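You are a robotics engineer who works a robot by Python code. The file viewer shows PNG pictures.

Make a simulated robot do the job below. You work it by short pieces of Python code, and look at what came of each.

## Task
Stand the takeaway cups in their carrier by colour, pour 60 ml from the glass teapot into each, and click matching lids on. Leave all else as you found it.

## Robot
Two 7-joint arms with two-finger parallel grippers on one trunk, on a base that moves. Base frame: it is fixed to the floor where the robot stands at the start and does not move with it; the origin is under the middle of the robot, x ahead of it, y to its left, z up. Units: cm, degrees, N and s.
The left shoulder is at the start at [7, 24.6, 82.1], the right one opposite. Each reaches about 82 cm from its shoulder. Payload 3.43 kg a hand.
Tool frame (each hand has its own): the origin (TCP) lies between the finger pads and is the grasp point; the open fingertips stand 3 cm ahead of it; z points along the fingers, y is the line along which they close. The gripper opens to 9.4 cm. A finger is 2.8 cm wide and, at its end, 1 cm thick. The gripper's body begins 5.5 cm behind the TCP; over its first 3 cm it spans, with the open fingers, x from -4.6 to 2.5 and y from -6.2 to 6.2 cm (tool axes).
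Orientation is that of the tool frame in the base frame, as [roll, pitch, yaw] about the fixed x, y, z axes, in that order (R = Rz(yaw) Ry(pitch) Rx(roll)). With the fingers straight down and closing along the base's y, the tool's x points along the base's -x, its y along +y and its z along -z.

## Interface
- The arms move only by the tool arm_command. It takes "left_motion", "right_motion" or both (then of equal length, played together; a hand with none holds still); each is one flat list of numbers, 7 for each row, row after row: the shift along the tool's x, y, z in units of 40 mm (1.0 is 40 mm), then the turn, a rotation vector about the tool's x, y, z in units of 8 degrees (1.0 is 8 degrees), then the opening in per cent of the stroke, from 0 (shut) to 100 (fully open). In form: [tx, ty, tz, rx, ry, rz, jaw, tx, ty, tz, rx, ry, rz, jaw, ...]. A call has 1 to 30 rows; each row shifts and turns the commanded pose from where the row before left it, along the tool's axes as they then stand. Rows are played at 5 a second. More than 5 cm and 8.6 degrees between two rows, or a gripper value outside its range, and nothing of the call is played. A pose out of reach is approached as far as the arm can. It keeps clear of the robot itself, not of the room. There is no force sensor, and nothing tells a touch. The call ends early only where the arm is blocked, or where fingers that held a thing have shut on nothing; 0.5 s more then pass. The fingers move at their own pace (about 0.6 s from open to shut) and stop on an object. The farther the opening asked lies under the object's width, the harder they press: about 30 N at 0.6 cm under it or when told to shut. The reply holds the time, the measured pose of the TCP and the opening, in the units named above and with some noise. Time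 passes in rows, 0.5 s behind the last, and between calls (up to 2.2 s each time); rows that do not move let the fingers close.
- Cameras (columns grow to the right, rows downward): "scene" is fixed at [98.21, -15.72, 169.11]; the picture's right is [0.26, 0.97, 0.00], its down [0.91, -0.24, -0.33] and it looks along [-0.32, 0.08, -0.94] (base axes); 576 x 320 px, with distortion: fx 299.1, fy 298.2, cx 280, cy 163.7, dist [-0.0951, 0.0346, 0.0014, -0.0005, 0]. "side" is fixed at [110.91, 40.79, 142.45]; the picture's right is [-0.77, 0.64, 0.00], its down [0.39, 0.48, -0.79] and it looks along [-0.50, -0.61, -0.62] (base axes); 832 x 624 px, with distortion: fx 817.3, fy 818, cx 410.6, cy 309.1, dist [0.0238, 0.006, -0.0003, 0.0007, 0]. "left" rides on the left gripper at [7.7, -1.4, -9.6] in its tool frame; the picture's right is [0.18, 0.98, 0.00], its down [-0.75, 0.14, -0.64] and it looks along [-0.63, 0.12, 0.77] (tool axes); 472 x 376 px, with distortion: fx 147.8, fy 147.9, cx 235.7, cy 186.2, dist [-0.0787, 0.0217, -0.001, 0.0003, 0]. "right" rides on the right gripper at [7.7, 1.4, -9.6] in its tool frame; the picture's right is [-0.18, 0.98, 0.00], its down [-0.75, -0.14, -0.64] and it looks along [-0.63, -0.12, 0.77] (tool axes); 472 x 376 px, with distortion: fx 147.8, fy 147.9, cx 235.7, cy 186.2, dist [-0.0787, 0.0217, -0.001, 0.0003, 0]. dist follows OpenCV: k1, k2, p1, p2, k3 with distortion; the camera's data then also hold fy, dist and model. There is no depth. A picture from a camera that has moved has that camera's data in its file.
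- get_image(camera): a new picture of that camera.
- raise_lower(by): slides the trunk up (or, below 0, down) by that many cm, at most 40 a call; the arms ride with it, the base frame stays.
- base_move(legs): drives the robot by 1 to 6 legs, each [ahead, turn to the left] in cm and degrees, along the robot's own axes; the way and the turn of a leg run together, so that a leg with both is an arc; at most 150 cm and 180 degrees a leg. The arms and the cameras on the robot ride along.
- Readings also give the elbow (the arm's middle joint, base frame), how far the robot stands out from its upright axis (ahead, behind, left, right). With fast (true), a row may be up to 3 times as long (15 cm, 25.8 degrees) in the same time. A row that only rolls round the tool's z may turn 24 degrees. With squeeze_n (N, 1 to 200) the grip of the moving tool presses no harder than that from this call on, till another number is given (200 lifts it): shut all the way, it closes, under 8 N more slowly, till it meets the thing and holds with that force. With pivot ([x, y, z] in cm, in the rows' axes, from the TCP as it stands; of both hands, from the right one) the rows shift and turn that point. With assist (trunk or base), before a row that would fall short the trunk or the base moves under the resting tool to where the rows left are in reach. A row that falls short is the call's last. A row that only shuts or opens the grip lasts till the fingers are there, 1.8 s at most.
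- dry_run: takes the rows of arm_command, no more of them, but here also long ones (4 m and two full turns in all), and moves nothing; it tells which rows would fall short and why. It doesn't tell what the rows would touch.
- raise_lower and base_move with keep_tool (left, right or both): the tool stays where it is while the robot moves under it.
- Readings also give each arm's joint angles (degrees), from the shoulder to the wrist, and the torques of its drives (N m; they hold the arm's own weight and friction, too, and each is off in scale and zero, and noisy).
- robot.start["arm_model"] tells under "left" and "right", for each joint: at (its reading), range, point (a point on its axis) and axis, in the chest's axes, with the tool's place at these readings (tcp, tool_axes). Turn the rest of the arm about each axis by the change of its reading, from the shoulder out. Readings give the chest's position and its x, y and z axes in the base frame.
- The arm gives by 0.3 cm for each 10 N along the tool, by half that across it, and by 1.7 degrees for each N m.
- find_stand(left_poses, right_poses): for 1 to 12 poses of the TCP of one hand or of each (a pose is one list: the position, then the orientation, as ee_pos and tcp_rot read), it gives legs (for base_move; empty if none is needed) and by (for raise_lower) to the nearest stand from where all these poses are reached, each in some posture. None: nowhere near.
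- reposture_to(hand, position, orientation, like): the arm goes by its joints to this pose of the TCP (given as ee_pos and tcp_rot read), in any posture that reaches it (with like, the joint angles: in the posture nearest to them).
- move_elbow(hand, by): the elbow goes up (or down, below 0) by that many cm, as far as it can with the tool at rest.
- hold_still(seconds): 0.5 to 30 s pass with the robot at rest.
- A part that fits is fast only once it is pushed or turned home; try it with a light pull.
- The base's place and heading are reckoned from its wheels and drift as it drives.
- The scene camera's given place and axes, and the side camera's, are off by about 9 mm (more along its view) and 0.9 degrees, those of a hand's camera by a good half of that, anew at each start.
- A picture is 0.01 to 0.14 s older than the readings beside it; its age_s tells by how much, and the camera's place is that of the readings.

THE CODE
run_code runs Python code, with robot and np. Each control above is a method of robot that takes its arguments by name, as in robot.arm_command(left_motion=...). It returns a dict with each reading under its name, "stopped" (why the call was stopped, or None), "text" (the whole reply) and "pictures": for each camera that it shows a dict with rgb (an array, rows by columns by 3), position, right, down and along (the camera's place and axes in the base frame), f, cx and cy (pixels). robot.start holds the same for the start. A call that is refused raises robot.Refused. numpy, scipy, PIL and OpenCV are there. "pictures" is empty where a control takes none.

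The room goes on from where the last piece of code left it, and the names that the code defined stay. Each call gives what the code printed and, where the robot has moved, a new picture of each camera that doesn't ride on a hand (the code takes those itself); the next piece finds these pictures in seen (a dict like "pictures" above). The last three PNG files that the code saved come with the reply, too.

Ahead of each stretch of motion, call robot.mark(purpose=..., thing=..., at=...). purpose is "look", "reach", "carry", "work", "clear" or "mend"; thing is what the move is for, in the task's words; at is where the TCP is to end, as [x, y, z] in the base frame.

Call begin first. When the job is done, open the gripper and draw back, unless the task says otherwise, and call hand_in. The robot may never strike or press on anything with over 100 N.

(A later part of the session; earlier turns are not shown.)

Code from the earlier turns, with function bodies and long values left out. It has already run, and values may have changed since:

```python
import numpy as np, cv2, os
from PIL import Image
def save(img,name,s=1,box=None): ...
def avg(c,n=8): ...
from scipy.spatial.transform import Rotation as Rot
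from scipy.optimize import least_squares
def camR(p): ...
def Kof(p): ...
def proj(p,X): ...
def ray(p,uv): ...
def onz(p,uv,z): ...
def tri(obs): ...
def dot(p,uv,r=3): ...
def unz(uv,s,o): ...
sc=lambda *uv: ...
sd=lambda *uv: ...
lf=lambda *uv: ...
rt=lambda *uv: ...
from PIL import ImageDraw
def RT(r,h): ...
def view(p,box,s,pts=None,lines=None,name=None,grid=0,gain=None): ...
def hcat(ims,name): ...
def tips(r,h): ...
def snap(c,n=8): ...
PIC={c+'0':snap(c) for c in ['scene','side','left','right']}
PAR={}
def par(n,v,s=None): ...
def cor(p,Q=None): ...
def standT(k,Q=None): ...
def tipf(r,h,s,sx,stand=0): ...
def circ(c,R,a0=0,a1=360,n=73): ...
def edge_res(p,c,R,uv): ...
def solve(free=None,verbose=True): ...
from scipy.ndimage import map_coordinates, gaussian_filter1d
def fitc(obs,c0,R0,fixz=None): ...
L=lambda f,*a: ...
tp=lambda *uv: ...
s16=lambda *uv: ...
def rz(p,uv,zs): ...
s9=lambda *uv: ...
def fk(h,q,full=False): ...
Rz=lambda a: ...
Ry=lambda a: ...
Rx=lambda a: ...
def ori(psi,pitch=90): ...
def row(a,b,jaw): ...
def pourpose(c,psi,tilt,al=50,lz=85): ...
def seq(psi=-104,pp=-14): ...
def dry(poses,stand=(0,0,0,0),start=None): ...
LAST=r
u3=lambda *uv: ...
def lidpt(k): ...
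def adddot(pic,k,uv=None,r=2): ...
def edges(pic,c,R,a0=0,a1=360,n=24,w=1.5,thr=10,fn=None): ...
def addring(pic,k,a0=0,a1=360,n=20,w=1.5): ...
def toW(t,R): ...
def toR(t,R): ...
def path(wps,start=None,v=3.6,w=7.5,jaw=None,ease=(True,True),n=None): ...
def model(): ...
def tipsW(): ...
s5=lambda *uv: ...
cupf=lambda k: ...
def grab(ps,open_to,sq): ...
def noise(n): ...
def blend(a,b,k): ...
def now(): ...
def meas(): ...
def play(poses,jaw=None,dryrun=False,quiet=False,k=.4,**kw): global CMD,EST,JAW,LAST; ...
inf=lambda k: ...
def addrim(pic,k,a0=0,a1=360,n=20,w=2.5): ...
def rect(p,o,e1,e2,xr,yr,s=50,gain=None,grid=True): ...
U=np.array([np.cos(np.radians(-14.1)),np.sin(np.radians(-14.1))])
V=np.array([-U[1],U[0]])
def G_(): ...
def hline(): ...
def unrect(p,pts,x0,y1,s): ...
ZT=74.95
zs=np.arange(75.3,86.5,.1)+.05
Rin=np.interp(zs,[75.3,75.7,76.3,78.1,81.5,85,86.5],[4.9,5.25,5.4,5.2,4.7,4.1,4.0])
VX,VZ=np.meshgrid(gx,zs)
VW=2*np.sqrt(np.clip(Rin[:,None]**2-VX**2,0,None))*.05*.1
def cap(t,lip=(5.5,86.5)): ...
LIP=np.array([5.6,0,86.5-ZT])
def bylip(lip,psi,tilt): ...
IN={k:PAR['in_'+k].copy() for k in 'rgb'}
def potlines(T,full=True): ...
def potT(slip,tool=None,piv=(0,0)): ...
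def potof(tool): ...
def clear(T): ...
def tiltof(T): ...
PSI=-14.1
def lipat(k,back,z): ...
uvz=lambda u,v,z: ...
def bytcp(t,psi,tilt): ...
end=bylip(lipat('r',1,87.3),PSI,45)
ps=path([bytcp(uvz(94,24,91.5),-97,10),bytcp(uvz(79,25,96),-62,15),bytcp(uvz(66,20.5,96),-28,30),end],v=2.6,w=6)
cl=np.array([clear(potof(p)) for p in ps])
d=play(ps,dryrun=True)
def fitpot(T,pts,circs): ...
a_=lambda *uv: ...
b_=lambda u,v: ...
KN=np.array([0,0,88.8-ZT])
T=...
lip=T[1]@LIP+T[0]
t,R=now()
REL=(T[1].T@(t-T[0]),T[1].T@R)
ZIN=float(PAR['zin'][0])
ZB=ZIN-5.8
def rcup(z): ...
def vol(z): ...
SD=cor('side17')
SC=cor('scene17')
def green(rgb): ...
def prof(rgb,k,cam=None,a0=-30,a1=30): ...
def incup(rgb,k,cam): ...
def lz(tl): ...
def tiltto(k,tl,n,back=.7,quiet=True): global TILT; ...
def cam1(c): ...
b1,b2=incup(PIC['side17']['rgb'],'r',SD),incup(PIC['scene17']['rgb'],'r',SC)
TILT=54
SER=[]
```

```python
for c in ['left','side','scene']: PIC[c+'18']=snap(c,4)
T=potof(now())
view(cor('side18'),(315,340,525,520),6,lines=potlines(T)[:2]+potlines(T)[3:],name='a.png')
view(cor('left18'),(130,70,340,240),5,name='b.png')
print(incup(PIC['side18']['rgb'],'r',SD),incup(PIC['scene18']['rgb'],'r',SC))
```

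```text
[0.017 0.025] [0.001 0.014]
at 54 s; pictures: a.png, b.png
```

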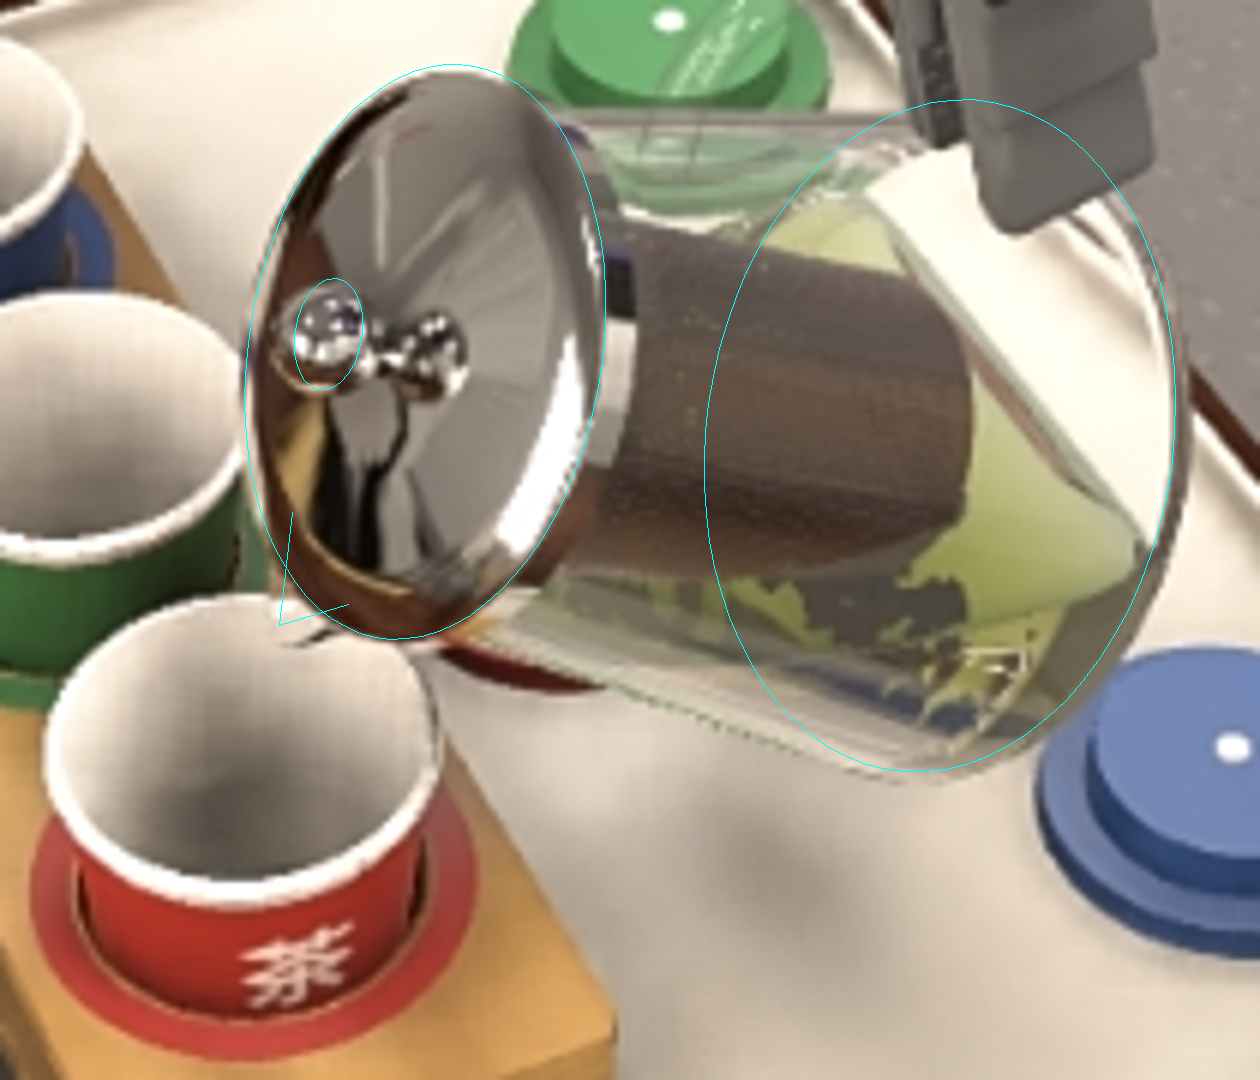

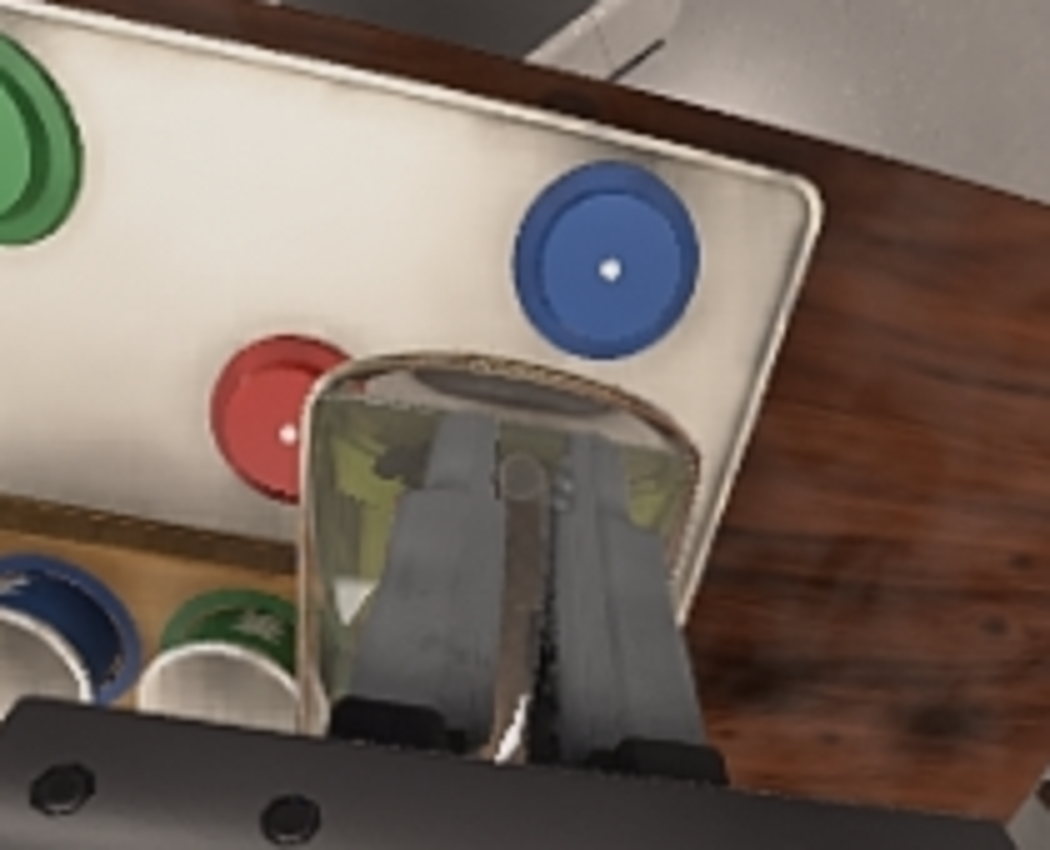

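```python
b1,b2=incup(PIC['side18']['rgb'],'r',SD),incup(PIC['scene18']['rgb'],'r',SC)
while True:
    tiltto('r',TILT+1.4,3)
    a,b=cam1('side'),cam1('scene'); g1,g2=incup(a['rgb'],'r',SD),incup(b['rgb'],'r',SC); SER.append((LAST['time'],TILT,a,b))
    print(LAST['time'],TILT,round(tiltof(potof(meas())),2),g1,g2)
    if g1[1]>b1[1]+.01 or g2[1]>b2[1]+.015 or TILT>=62 or LAST['stopped']: break
hcat([view(s[2],(310,400,430,520),4) for s in SER[-3:]],'a.png')
hcat([view(s[3],(285,165,330,215),10) for s in SER[-3:]],'b.png')
```

```text
55.3 59.599999999999994 59.6 [0.017 0.027] [-0.001  0.016]
56.2 60.99999999999999 60.8 [0.017 0.027] [-0.004  0.013]
57.1 62.39999999999999 62.3 [0.02  0.075] [0.003 0.031]
at 57 s; pictures: scene, side, a.png, b.png
```

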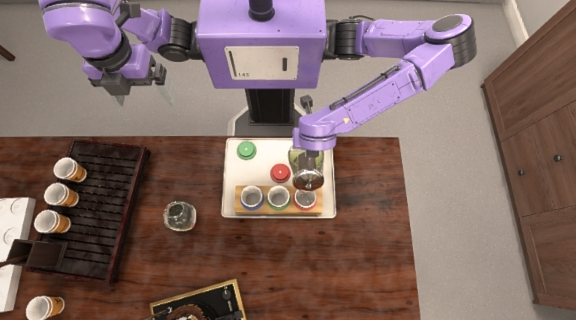

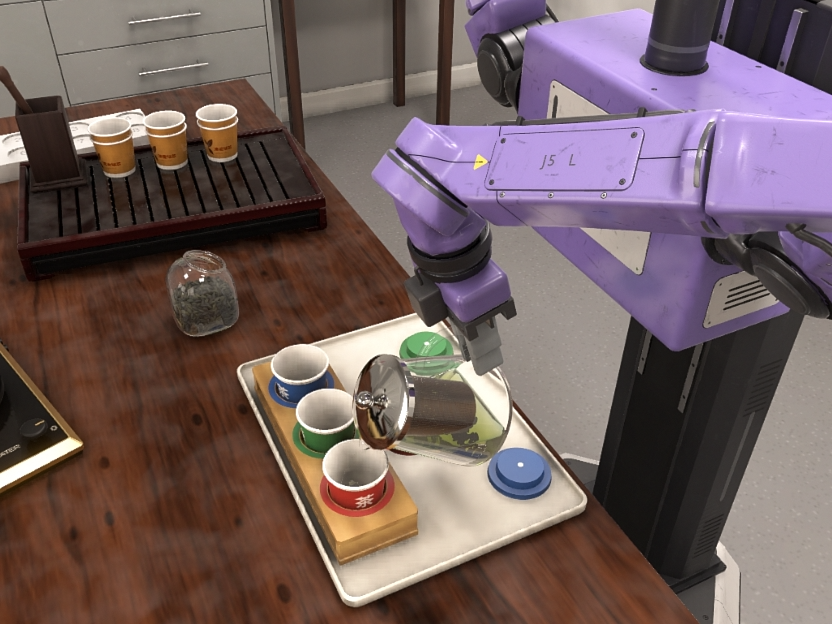

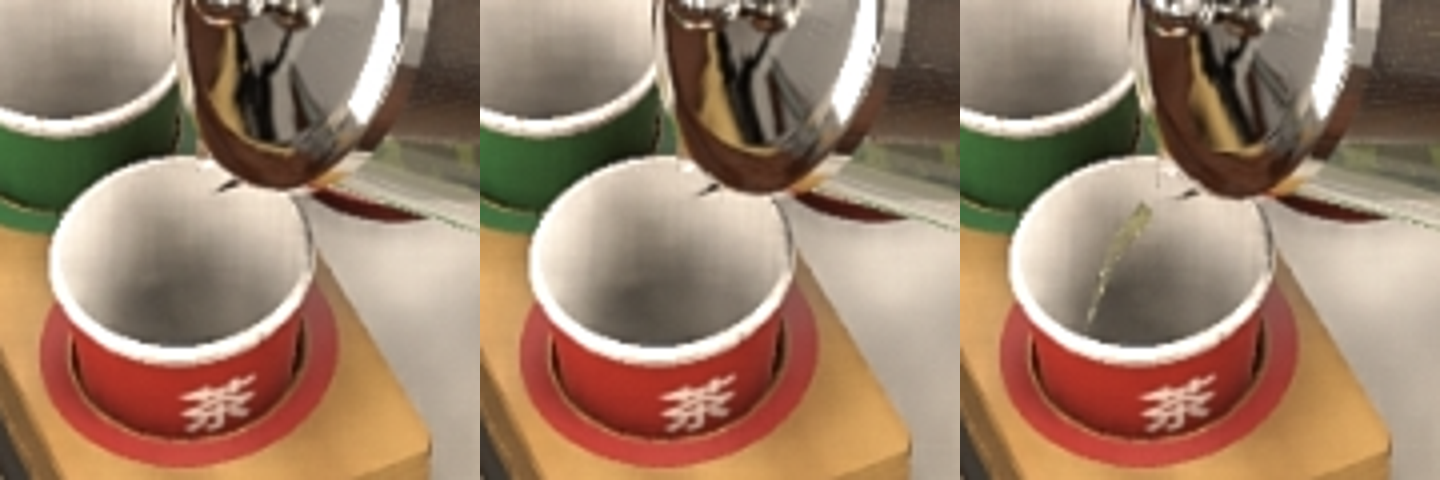

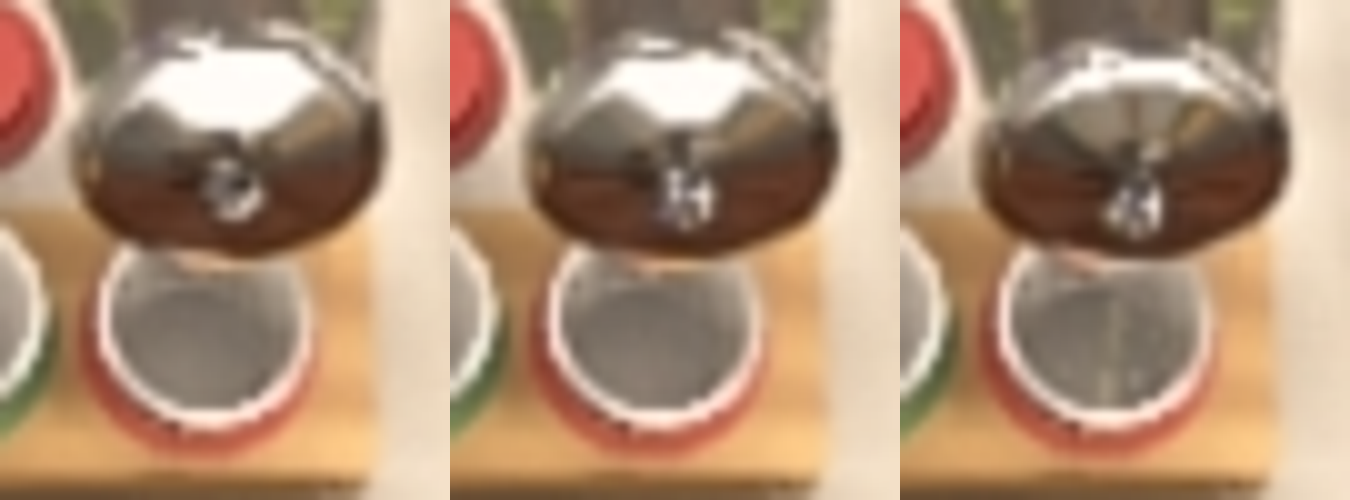

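```python
def rec():
    a,b=cam1('side'),cam1('scene'); SER.append((LAST['time'],TILT,a,b)); return a,b
def show(k,ser,name='a.png'):
    c=proj(SD,np.r_[IN[k],ZIN])[0].round().astype(int); e=proj(SC,np.r_[IN[k],ZIN])[0].round().astype(int); ims=[]
    for s in ser:
        a=view(s[2],(c[0]-40,c[1]-40,c[0]+40,c[1]+35),5); b=view(s[3],(e[0]-20,e[1]-18,e[0]+20,e[1]+18),10)
        o=Image.new('RGB',(400,735)); o.paste(a,(0,0)); o.paste(b,(0,375)); ImageDraw.Draw(o).text((3,3),'%.1f s %.1f'%(s[0],s[1]),fill=(255,255,0)); ims.append(o)
    hcat(ims,name)
rec()
for bk in (1.0,1.3):
    tiltto('r',TILT+1.2,4,back=bk); a,b=rec(); print(LAST['time'],TILT,incup(a['rgb'],'r',SD),incup(b['rgb'],'r',SC))
rec()
show('r',SER[-4:])
for s in SER[-4:]: print(np.round(prof(s[2]['rgb'],'r')[1][::3]*100).astype(int))
```

```text
61.0 63.599999999999994 [0.026 0.107] [0.06  0.144]
62.8 64.8 [0.033 0.15 ] [0.098 0.193]
[1 1 2 2 2 2 2 2 2 2 2 2 2 2 2 2 2 2 2 2 2 2 2 2 2 2 2 2 1 1 1 1 1 1 1 1 1]
[6 6 4 3 3 3 3 2 3 2 2 2 2 2 2 2 2 2 2 2 2 2 2 2 2 2 2 2 2 2 1 1 1 2 1 1 1]
[ 9 13 14 15 15 14 13 12 10  6  3  2  2  2  2  2  2  2  2  2  2  2  2  2  2  2  2  2  2  1  1  1  2  1  1  1  1]
[12 13 14 14 13 13 12 11  8  4  3  2  2  2  2  2  2  2  2  2  2  2  2  2  2  2  2  2  2  1  1  1  1  1  2  2  2]
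at 63 s; pictures: scene, side, a.png
```

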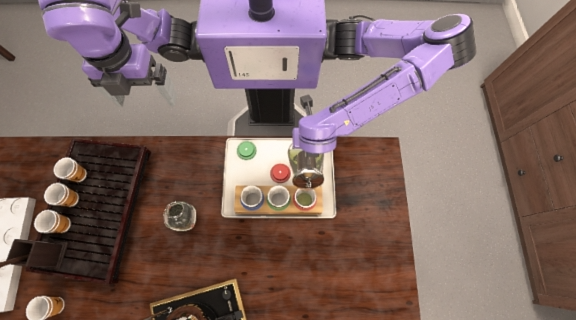

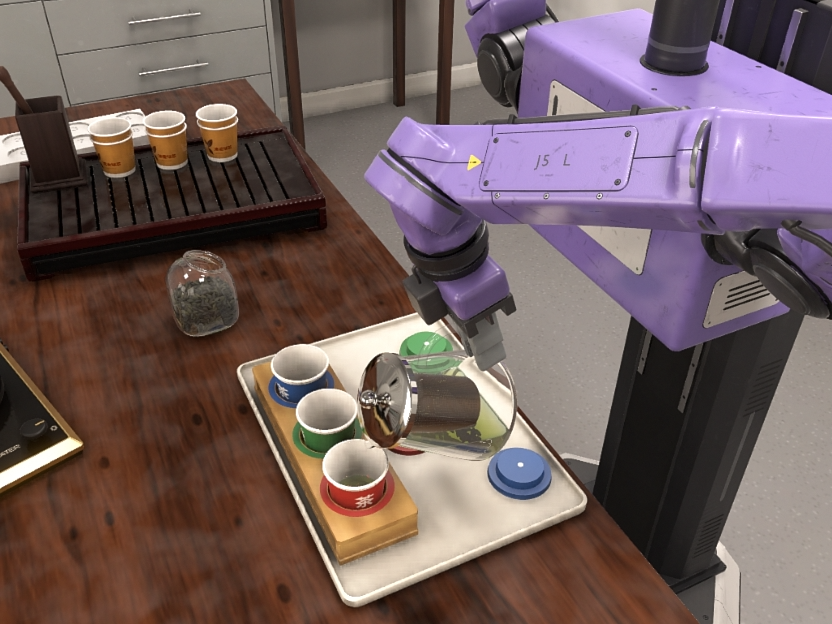

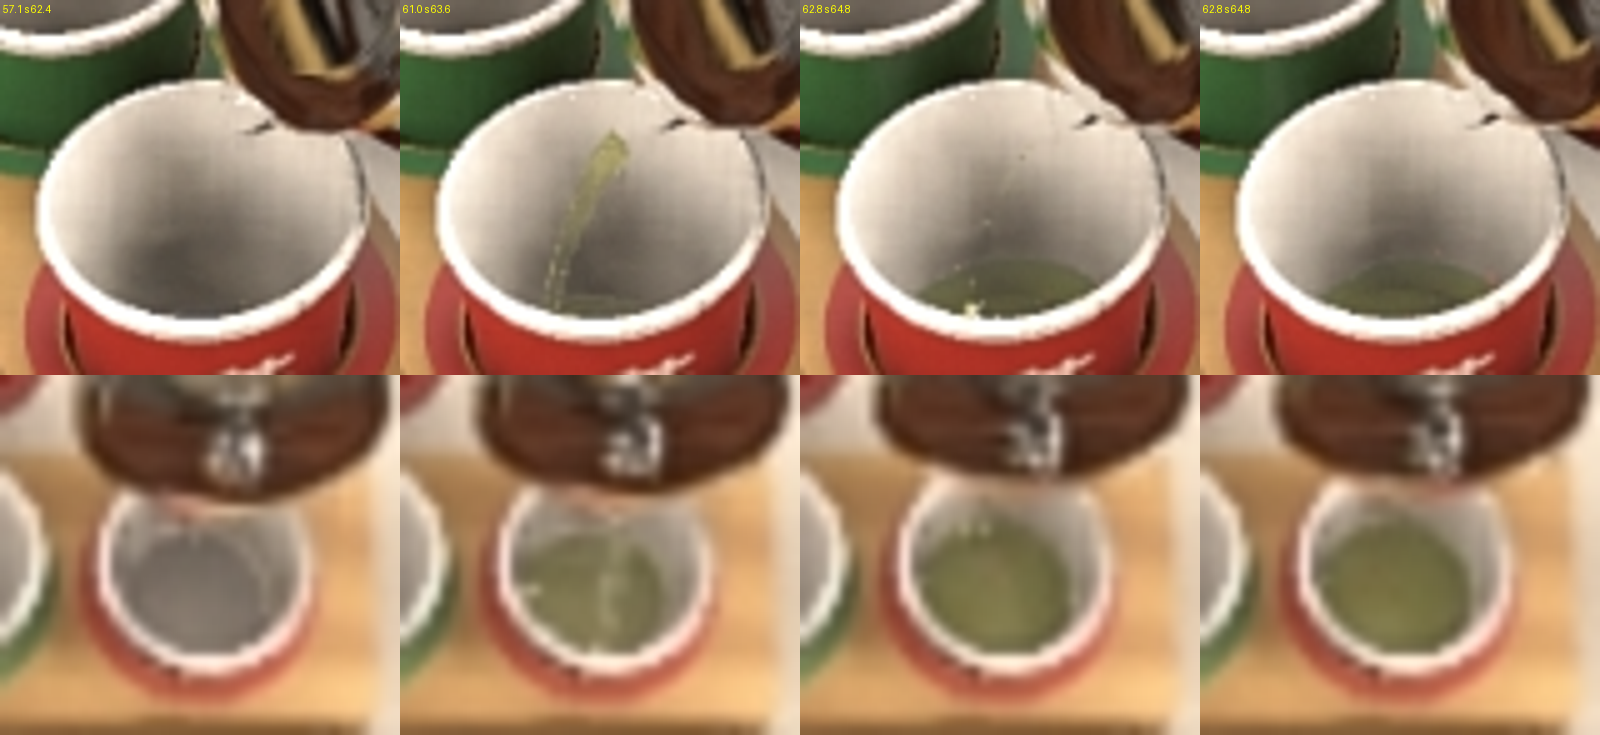

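```python
def level(rgb,k,cam=None,a0=-30,a1=30):
    Z,g=prof(rgb,k,cam,a0,a1); g=gaussian_filter1d(g,1); base=np.median(g[(Z>ZB+3.9)&(Z<ZB+4.6)])
    ok=np.where((g>base+.045)&(Z<ZB+4.2))[0]
    if not len(ok): return ZB
    i=ok[-1]; top=np.max(g[max(0,i-10):i+1]); th=(top+base)/2; j=np.where((g>th)&(Z<ZB+4.2))[0][-1]
    return Z[j]+.05*(g[j]-th)/(g[j]-g[j+1])
print([round(vol(level(s[2]['rgb'],'r')),1) for s in SER[-3:]])
a,b=rec(); print(vol(level(a['rgb'],'r')))
tiltto('r',TILT+2.4,8,back=1.3); a,b=rec(); print(LAST['time'],TILT,tiltof(potof(meas())),vol(level(a['rgb'],'r')))
for i in range(3): a,b=rec(); print(vol(level(a['rgb'],'r')),end=' ')
show('r',SER[-4:])
ims=[]
for pic,c,z in [('left6',PAR['cup_b'],PAR['zrim'][0]),('left12',IN['r'],ZIN),('left8',IN['g'],ZIN),('side2',PAR['cup_b'],PAR['zrim'][0])]:
    q=proj(cor(pic),np.r_[c,z-2])[0].round().astype(int); w=65 if pic=='left8' else 40
    ims.append(view(cor(pic),(q[0]-w,q[1]-w,q[0]+w,q[1]+w),200/w,pts=np.r_[circ(np.r_[c,z-5.8],2.36,n=17),circ(np.r_[c,z],3.0,n=17)],gain=(50,230)))
hcat(ims,'b.png')
```

```text
[0.0, np.float64(23.8), np.float64(22.7)]
25.31863093831601
65.5 67.2 67.29959323031436 41.40535790645941
47.78952865758905 47.98799859444213 48.966134988255085
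at 66 s; pictures: scene, side, a.png, b.png
```

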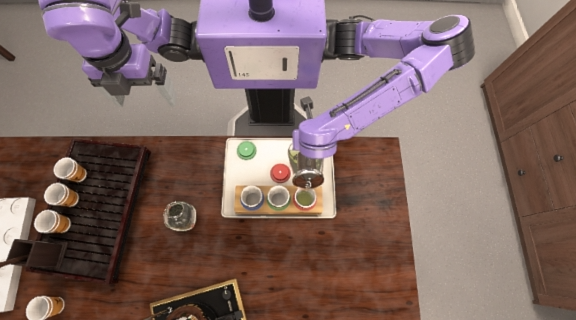

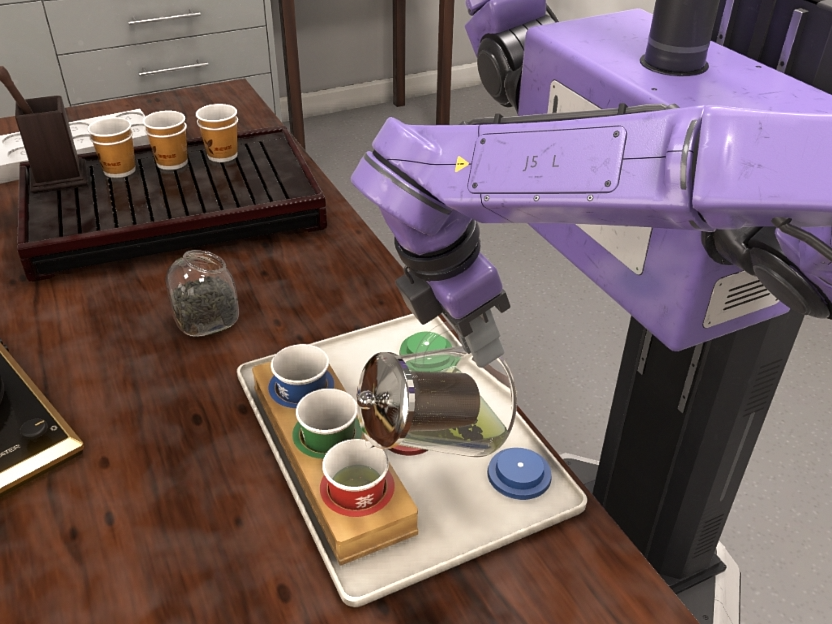

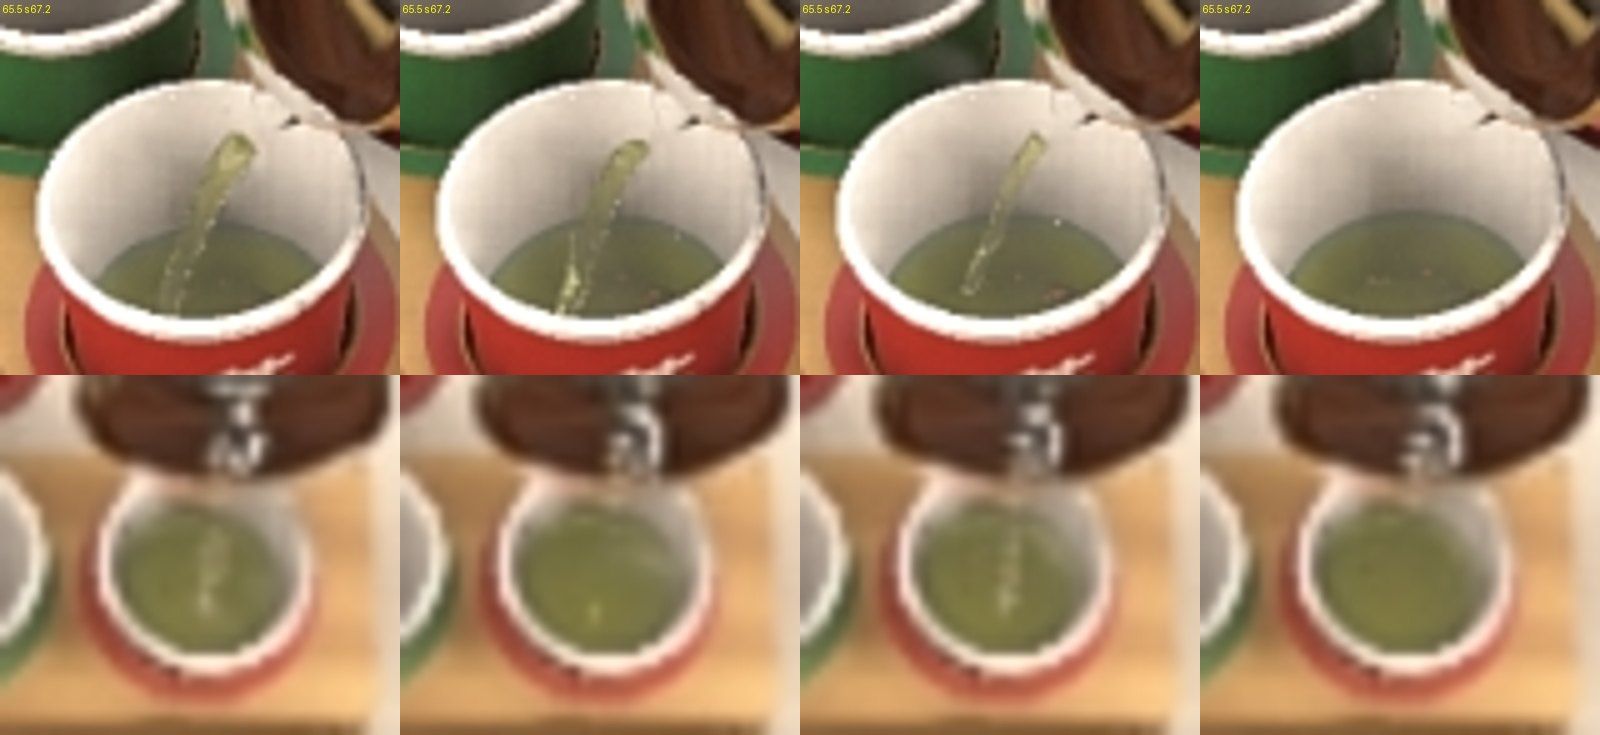

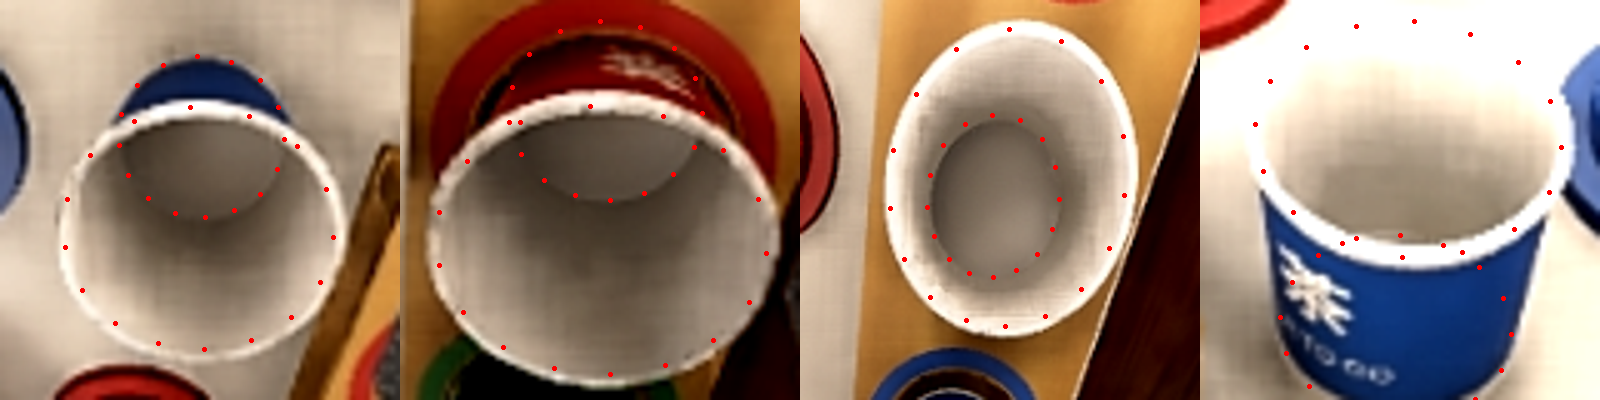

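```python
from scipy.optimize import brentq
zof=lambda v: brentq(lambda z:vol(z)-v,ZB,ZIN)
for c in ['side','scene']: PIC[c+'19']=snap(c,8)
def level2(rgb,k,cam=None):
    cam=cam or SD; z0=level(rgb,k,cam); g=rgb[...,0].astype(float)*.5+rgb[...,2]*.5; d=IN[k]-cam['position'][:2]; a=np.degrees(np.arctan2(d[1],d[0])); Z=np.arange(z0-.6,z0+.8,.02); o=[]
    for z in Z:
        uv=proj(cam,circ(np.r_[IN[k],z],rcup(z),a-35,a+35,29)); o.append(np.mean(map_coordinates(g,[uv[:,1],uv[:,0]],order=1)))
    return Z[np.argmax(gaussian_filter1d(np.array(o),3,order=1))]
print(vol(level(PIC['side19']['rgb'],'r')),vol(level2(PIC['side19']['rgb'],'r')))
def lv(pic,k,vs=(50,60),s=12):
    cam=cor(pic); c=proj(cam,np.r_[IN[k],ZIN])[0].round().astype(int); w=38 if 'side' in pic else 15
    return view(cam,(c[0]-w,c[1]-w,c[0]+w,c[1]+w),s*38/w,pts=np.concatenate([circ(np.r_[IN[k],zof(v)],rcup(zof(v)),n=25) for v in vs]+[circ(np.r_[IN[k],ZIN],3.27,n=25)]))
hcat([lv('side19','r',(50,),10),lv('scene19','r',(50,),10)],'a.png')
# pot model: ml per degree near here
for lp in [(4.5,86.5),(4.6,86.8),(4.8,87.2)]: print(lp,[round(cap(t,lp)) for t in (62,64.8,67.2,68.3,74,80)])
```

```text
49.98721627290336 52.62901473102802
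(4.5, 86.5) [273, 237, 208, 195, 134, 79]
(4.6, 86.8) [278, 240, 210, 196, 133, 76]
(4.8, 87.2) [279, 239, 207, 193, 126, 68]
at 66 s; pictures: a.png
```

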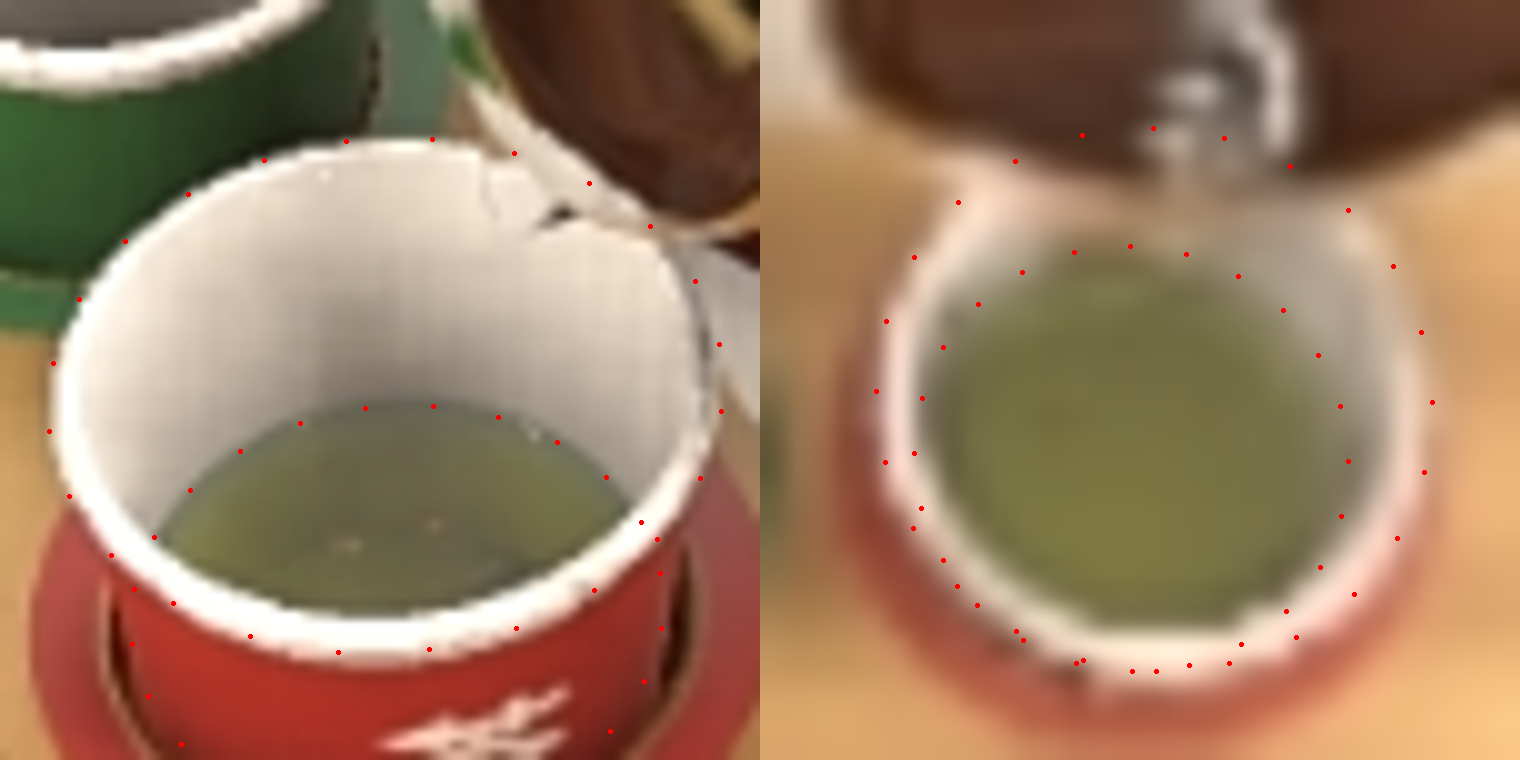

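```python
def watch(k,n=6):
    o=[]
    for i in range(n): a,b=rec(); o.append(round(float(vol(level2(a['rgb'],k))),1))
    print(LAST['time'],round(TILT,2),round(tiltof(potof(meas())),2),o)
tiltto('r',TILT+.72,3,back=1.3); watch('r',8)
for c in ['side','scene']: PIC[c+'20']=snap(c,6)
print(vol(level(PIC['side20']['rgb'],'r')),vol(level2(PIC['side20']['rgb'],'r')))
hcat([lv('side20','r',(60,),10),lv('scene20','r',(60,),10)],'a.png')
```

```text
67.3 67.92 67.9 [56.1, 58.6, 58.3, 58.2, 58.2, 58.1, 58.5, 58.4]
55.78994796520105 58.48977014385322
at 68 s; pictures: scene, side, a.png
```

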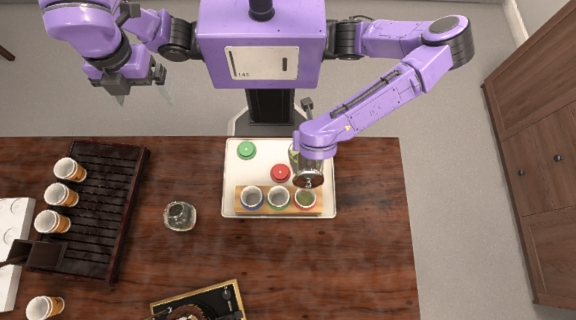

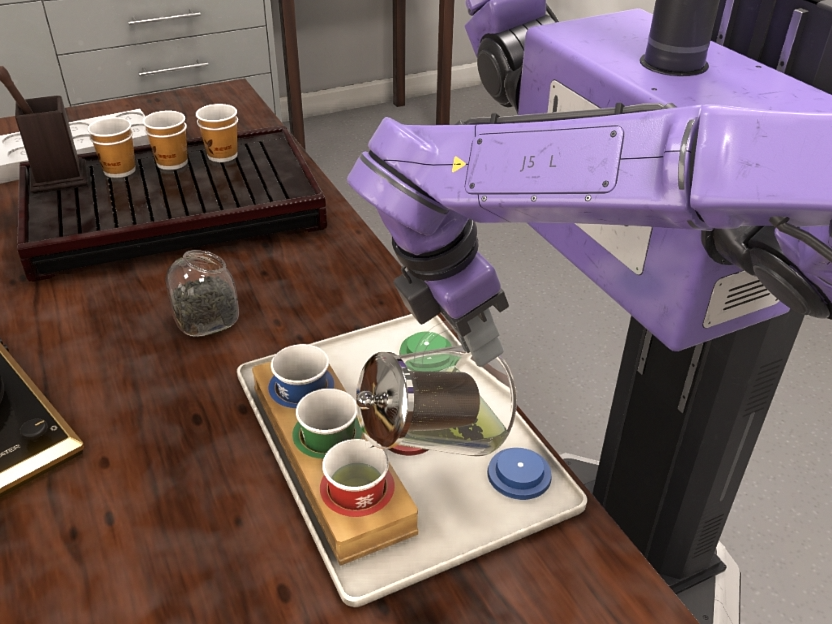

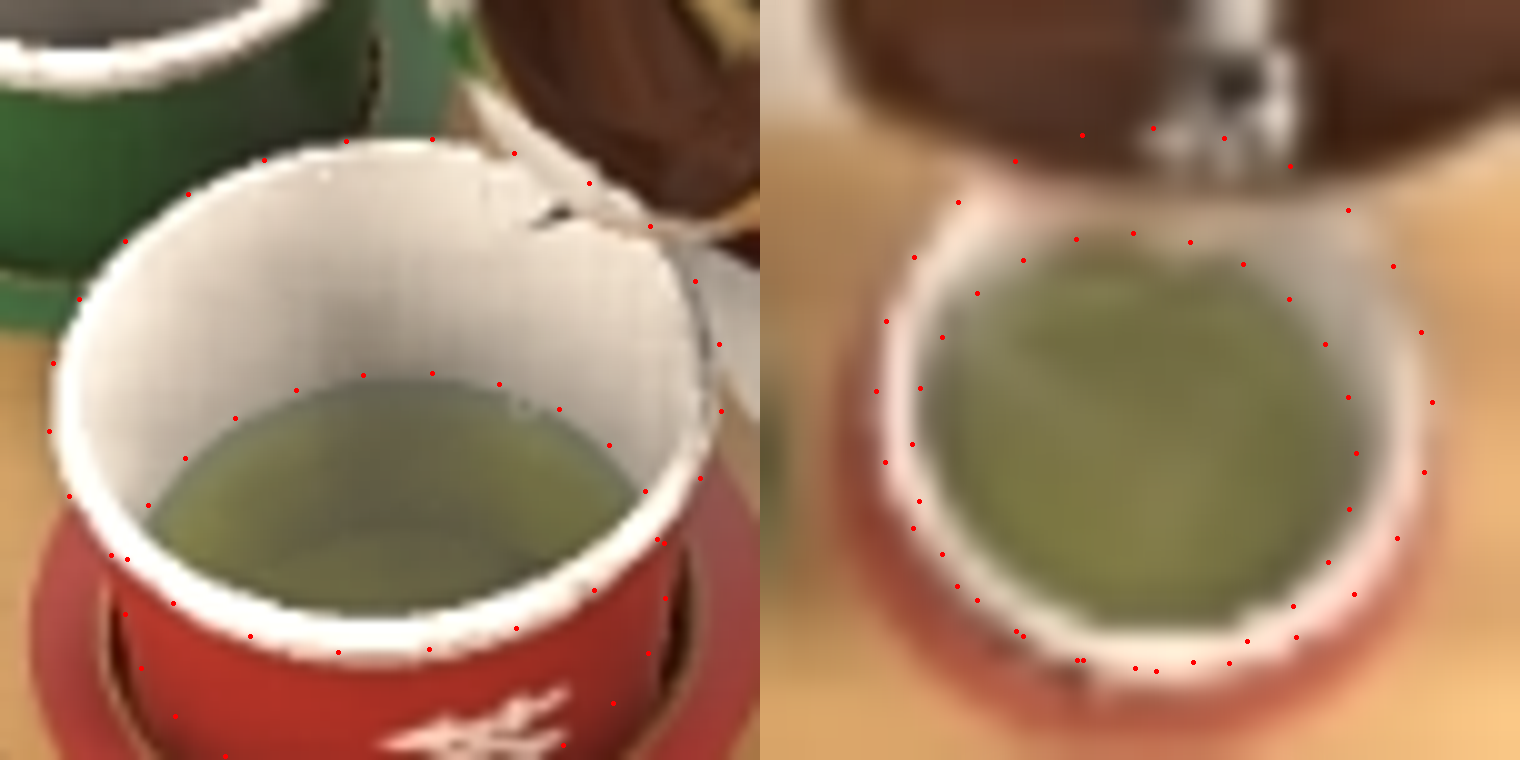

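```python
tiltto('r',TILT+.32,2,back=1.3); watch('r',8)
PIC['side21']=snap('side',6); v=vol(level2(PIC['side21']['rgb'],'r')); print(vol(level(PIC['side21']['rgb'],'r')),v)
assert v>58
TEND={'r':TILT}
def shift(k0,k1):
    global TILT
    t0=TILT; bk=t0-8; mid=lambda f,z:np.r_[IN[k0]*(1-f)+IN[k1]*f-1.3*U,z]
    ps=path([bylip(mid(0,84.8),PSI,t0-5),bylip(mid(.15,85.1),PSI,bk),bylip(mid(.85,85.1),PSI,bk),bylip(mid(1,84.7),PSI,t0-5),bylip(mid(1,lz(t0-1.5)),PSI,t0-1.5)],v=1.2,w=1.8)
    cl=np.array([clear(potof(p)) for p in ps]).min(0); d=play(ps,dryrun=True); print(len(ps),cl,d); assert 'every row' in d and cl.min()>1.2
    play(ps,k=0); TILT=t0-1.5
robot.mark(purpose='work',thing='pour 60 ml from the glass teapot into the green cup',at=[*map(float,bylip(lipat('g',1.3,84.5),PSI,74)[0])])
shift('r','g'); rec()
for c in ['side','scene']: PIC[c+'22']=snap(c,4)
print(vol(level2(PIC['side22']['rgb'],'r')))
hcat([view(cor('side22'),(270,290,490,520),4.5,lines=potlines(potof(now()))),view(cor('scene22'),(240,140,330,220),7)],'a.png')
```

```text
68.4 68.24 68.2 [58.4, 60.6, 60.8, 60.8, 61.0, 61.0, 61.1, 60.8]
58.16244939295529 60.88581504865436
16 [1.9 4.1 2.8 4.8] every row is in reach
t 72.4 rows 16 at [66.29 -7.69 94.62] err [ 0.03  0.07 -0.05] [ 0.14 -0.17 -0.2 ] gap 1.21 q [137.2, 22.8, 58.0, 110.4, -3.3, -93.6, 90.8] tq [13.44, 2.19, 7.79, -5.43, 0.51, -0.03, -0.12]
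60.691074006099875
at 72 s; pictures: scene, side, a.png
```

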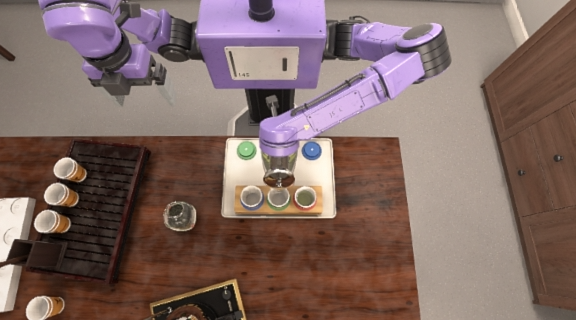

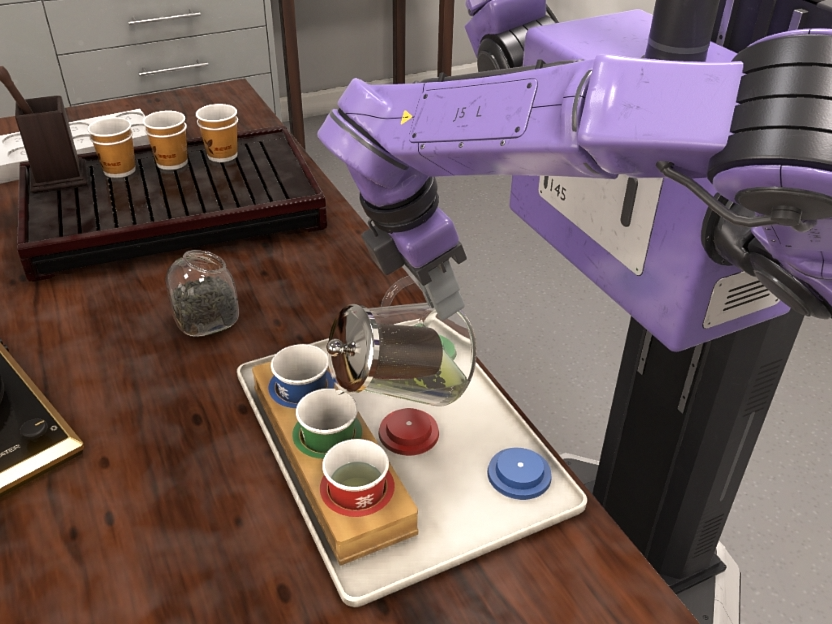

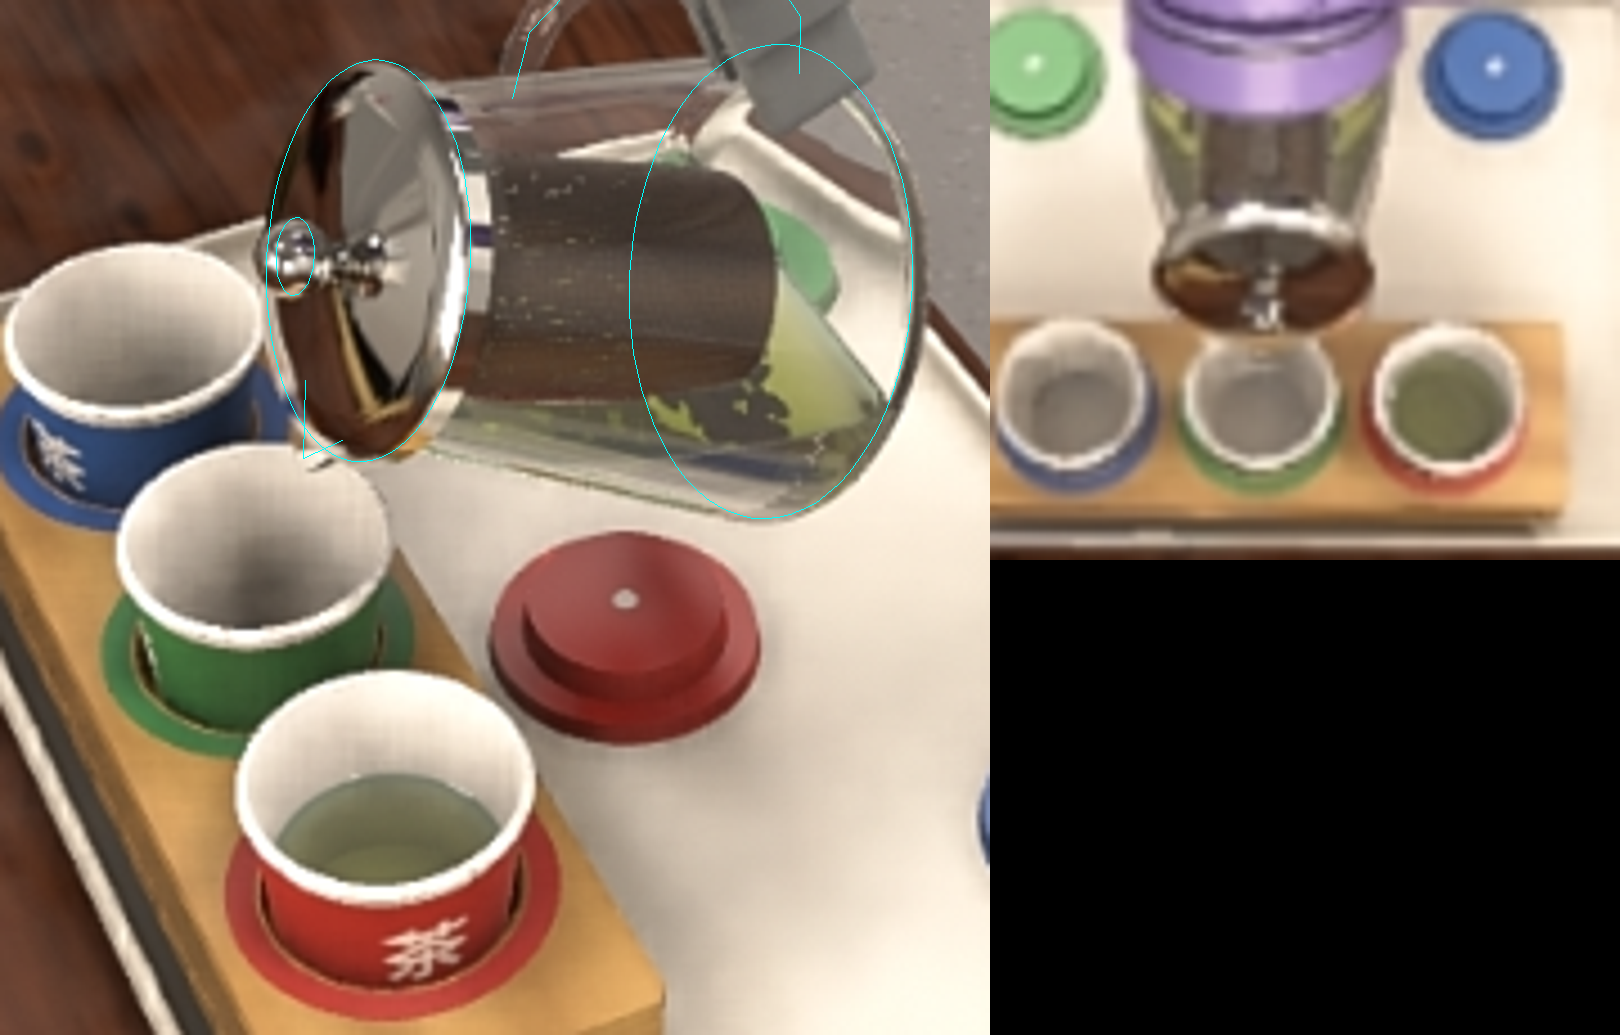

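```python
def settled(k):
    watch(k,7); p=snap('side',5); v=float(vol(level2(p['rgb'],k))); print(k,'colour',round(float(vol(level(p['rgb'],k))),1),'edge',round(v,1)); return v
tiltto('g',TEND['r']+5.5,24,back=1.3); v=settled('g')
if 35<v<58.5:
    rate=max(v/5.5*.92,7.5); tiltto('g',TILT+(61-v)/rate,max(2,int((61-v)/rate/.28)),back=1.3); v=settled('g')
for c in ['side','scene']: PIC[c+'23']=snap(c,4)
hcat([lv('side23','g',(60,),10),lv('scene23','g',(60,),10)],'a.png')
```

```text
77.7 73.74 73.8 [46.0, 50.8, 51.0, 50.4, 54.6, 54.9, 54.5]
g colour 51.6 edge 54.7
79.4 74.43 74.6 [56.2, 59.1, 59.9, 59.8, 60.1, 60.0, 60.0]
g colour 56.7 edge 59.9
at 80 s; pictures: scene, side, a.png
```

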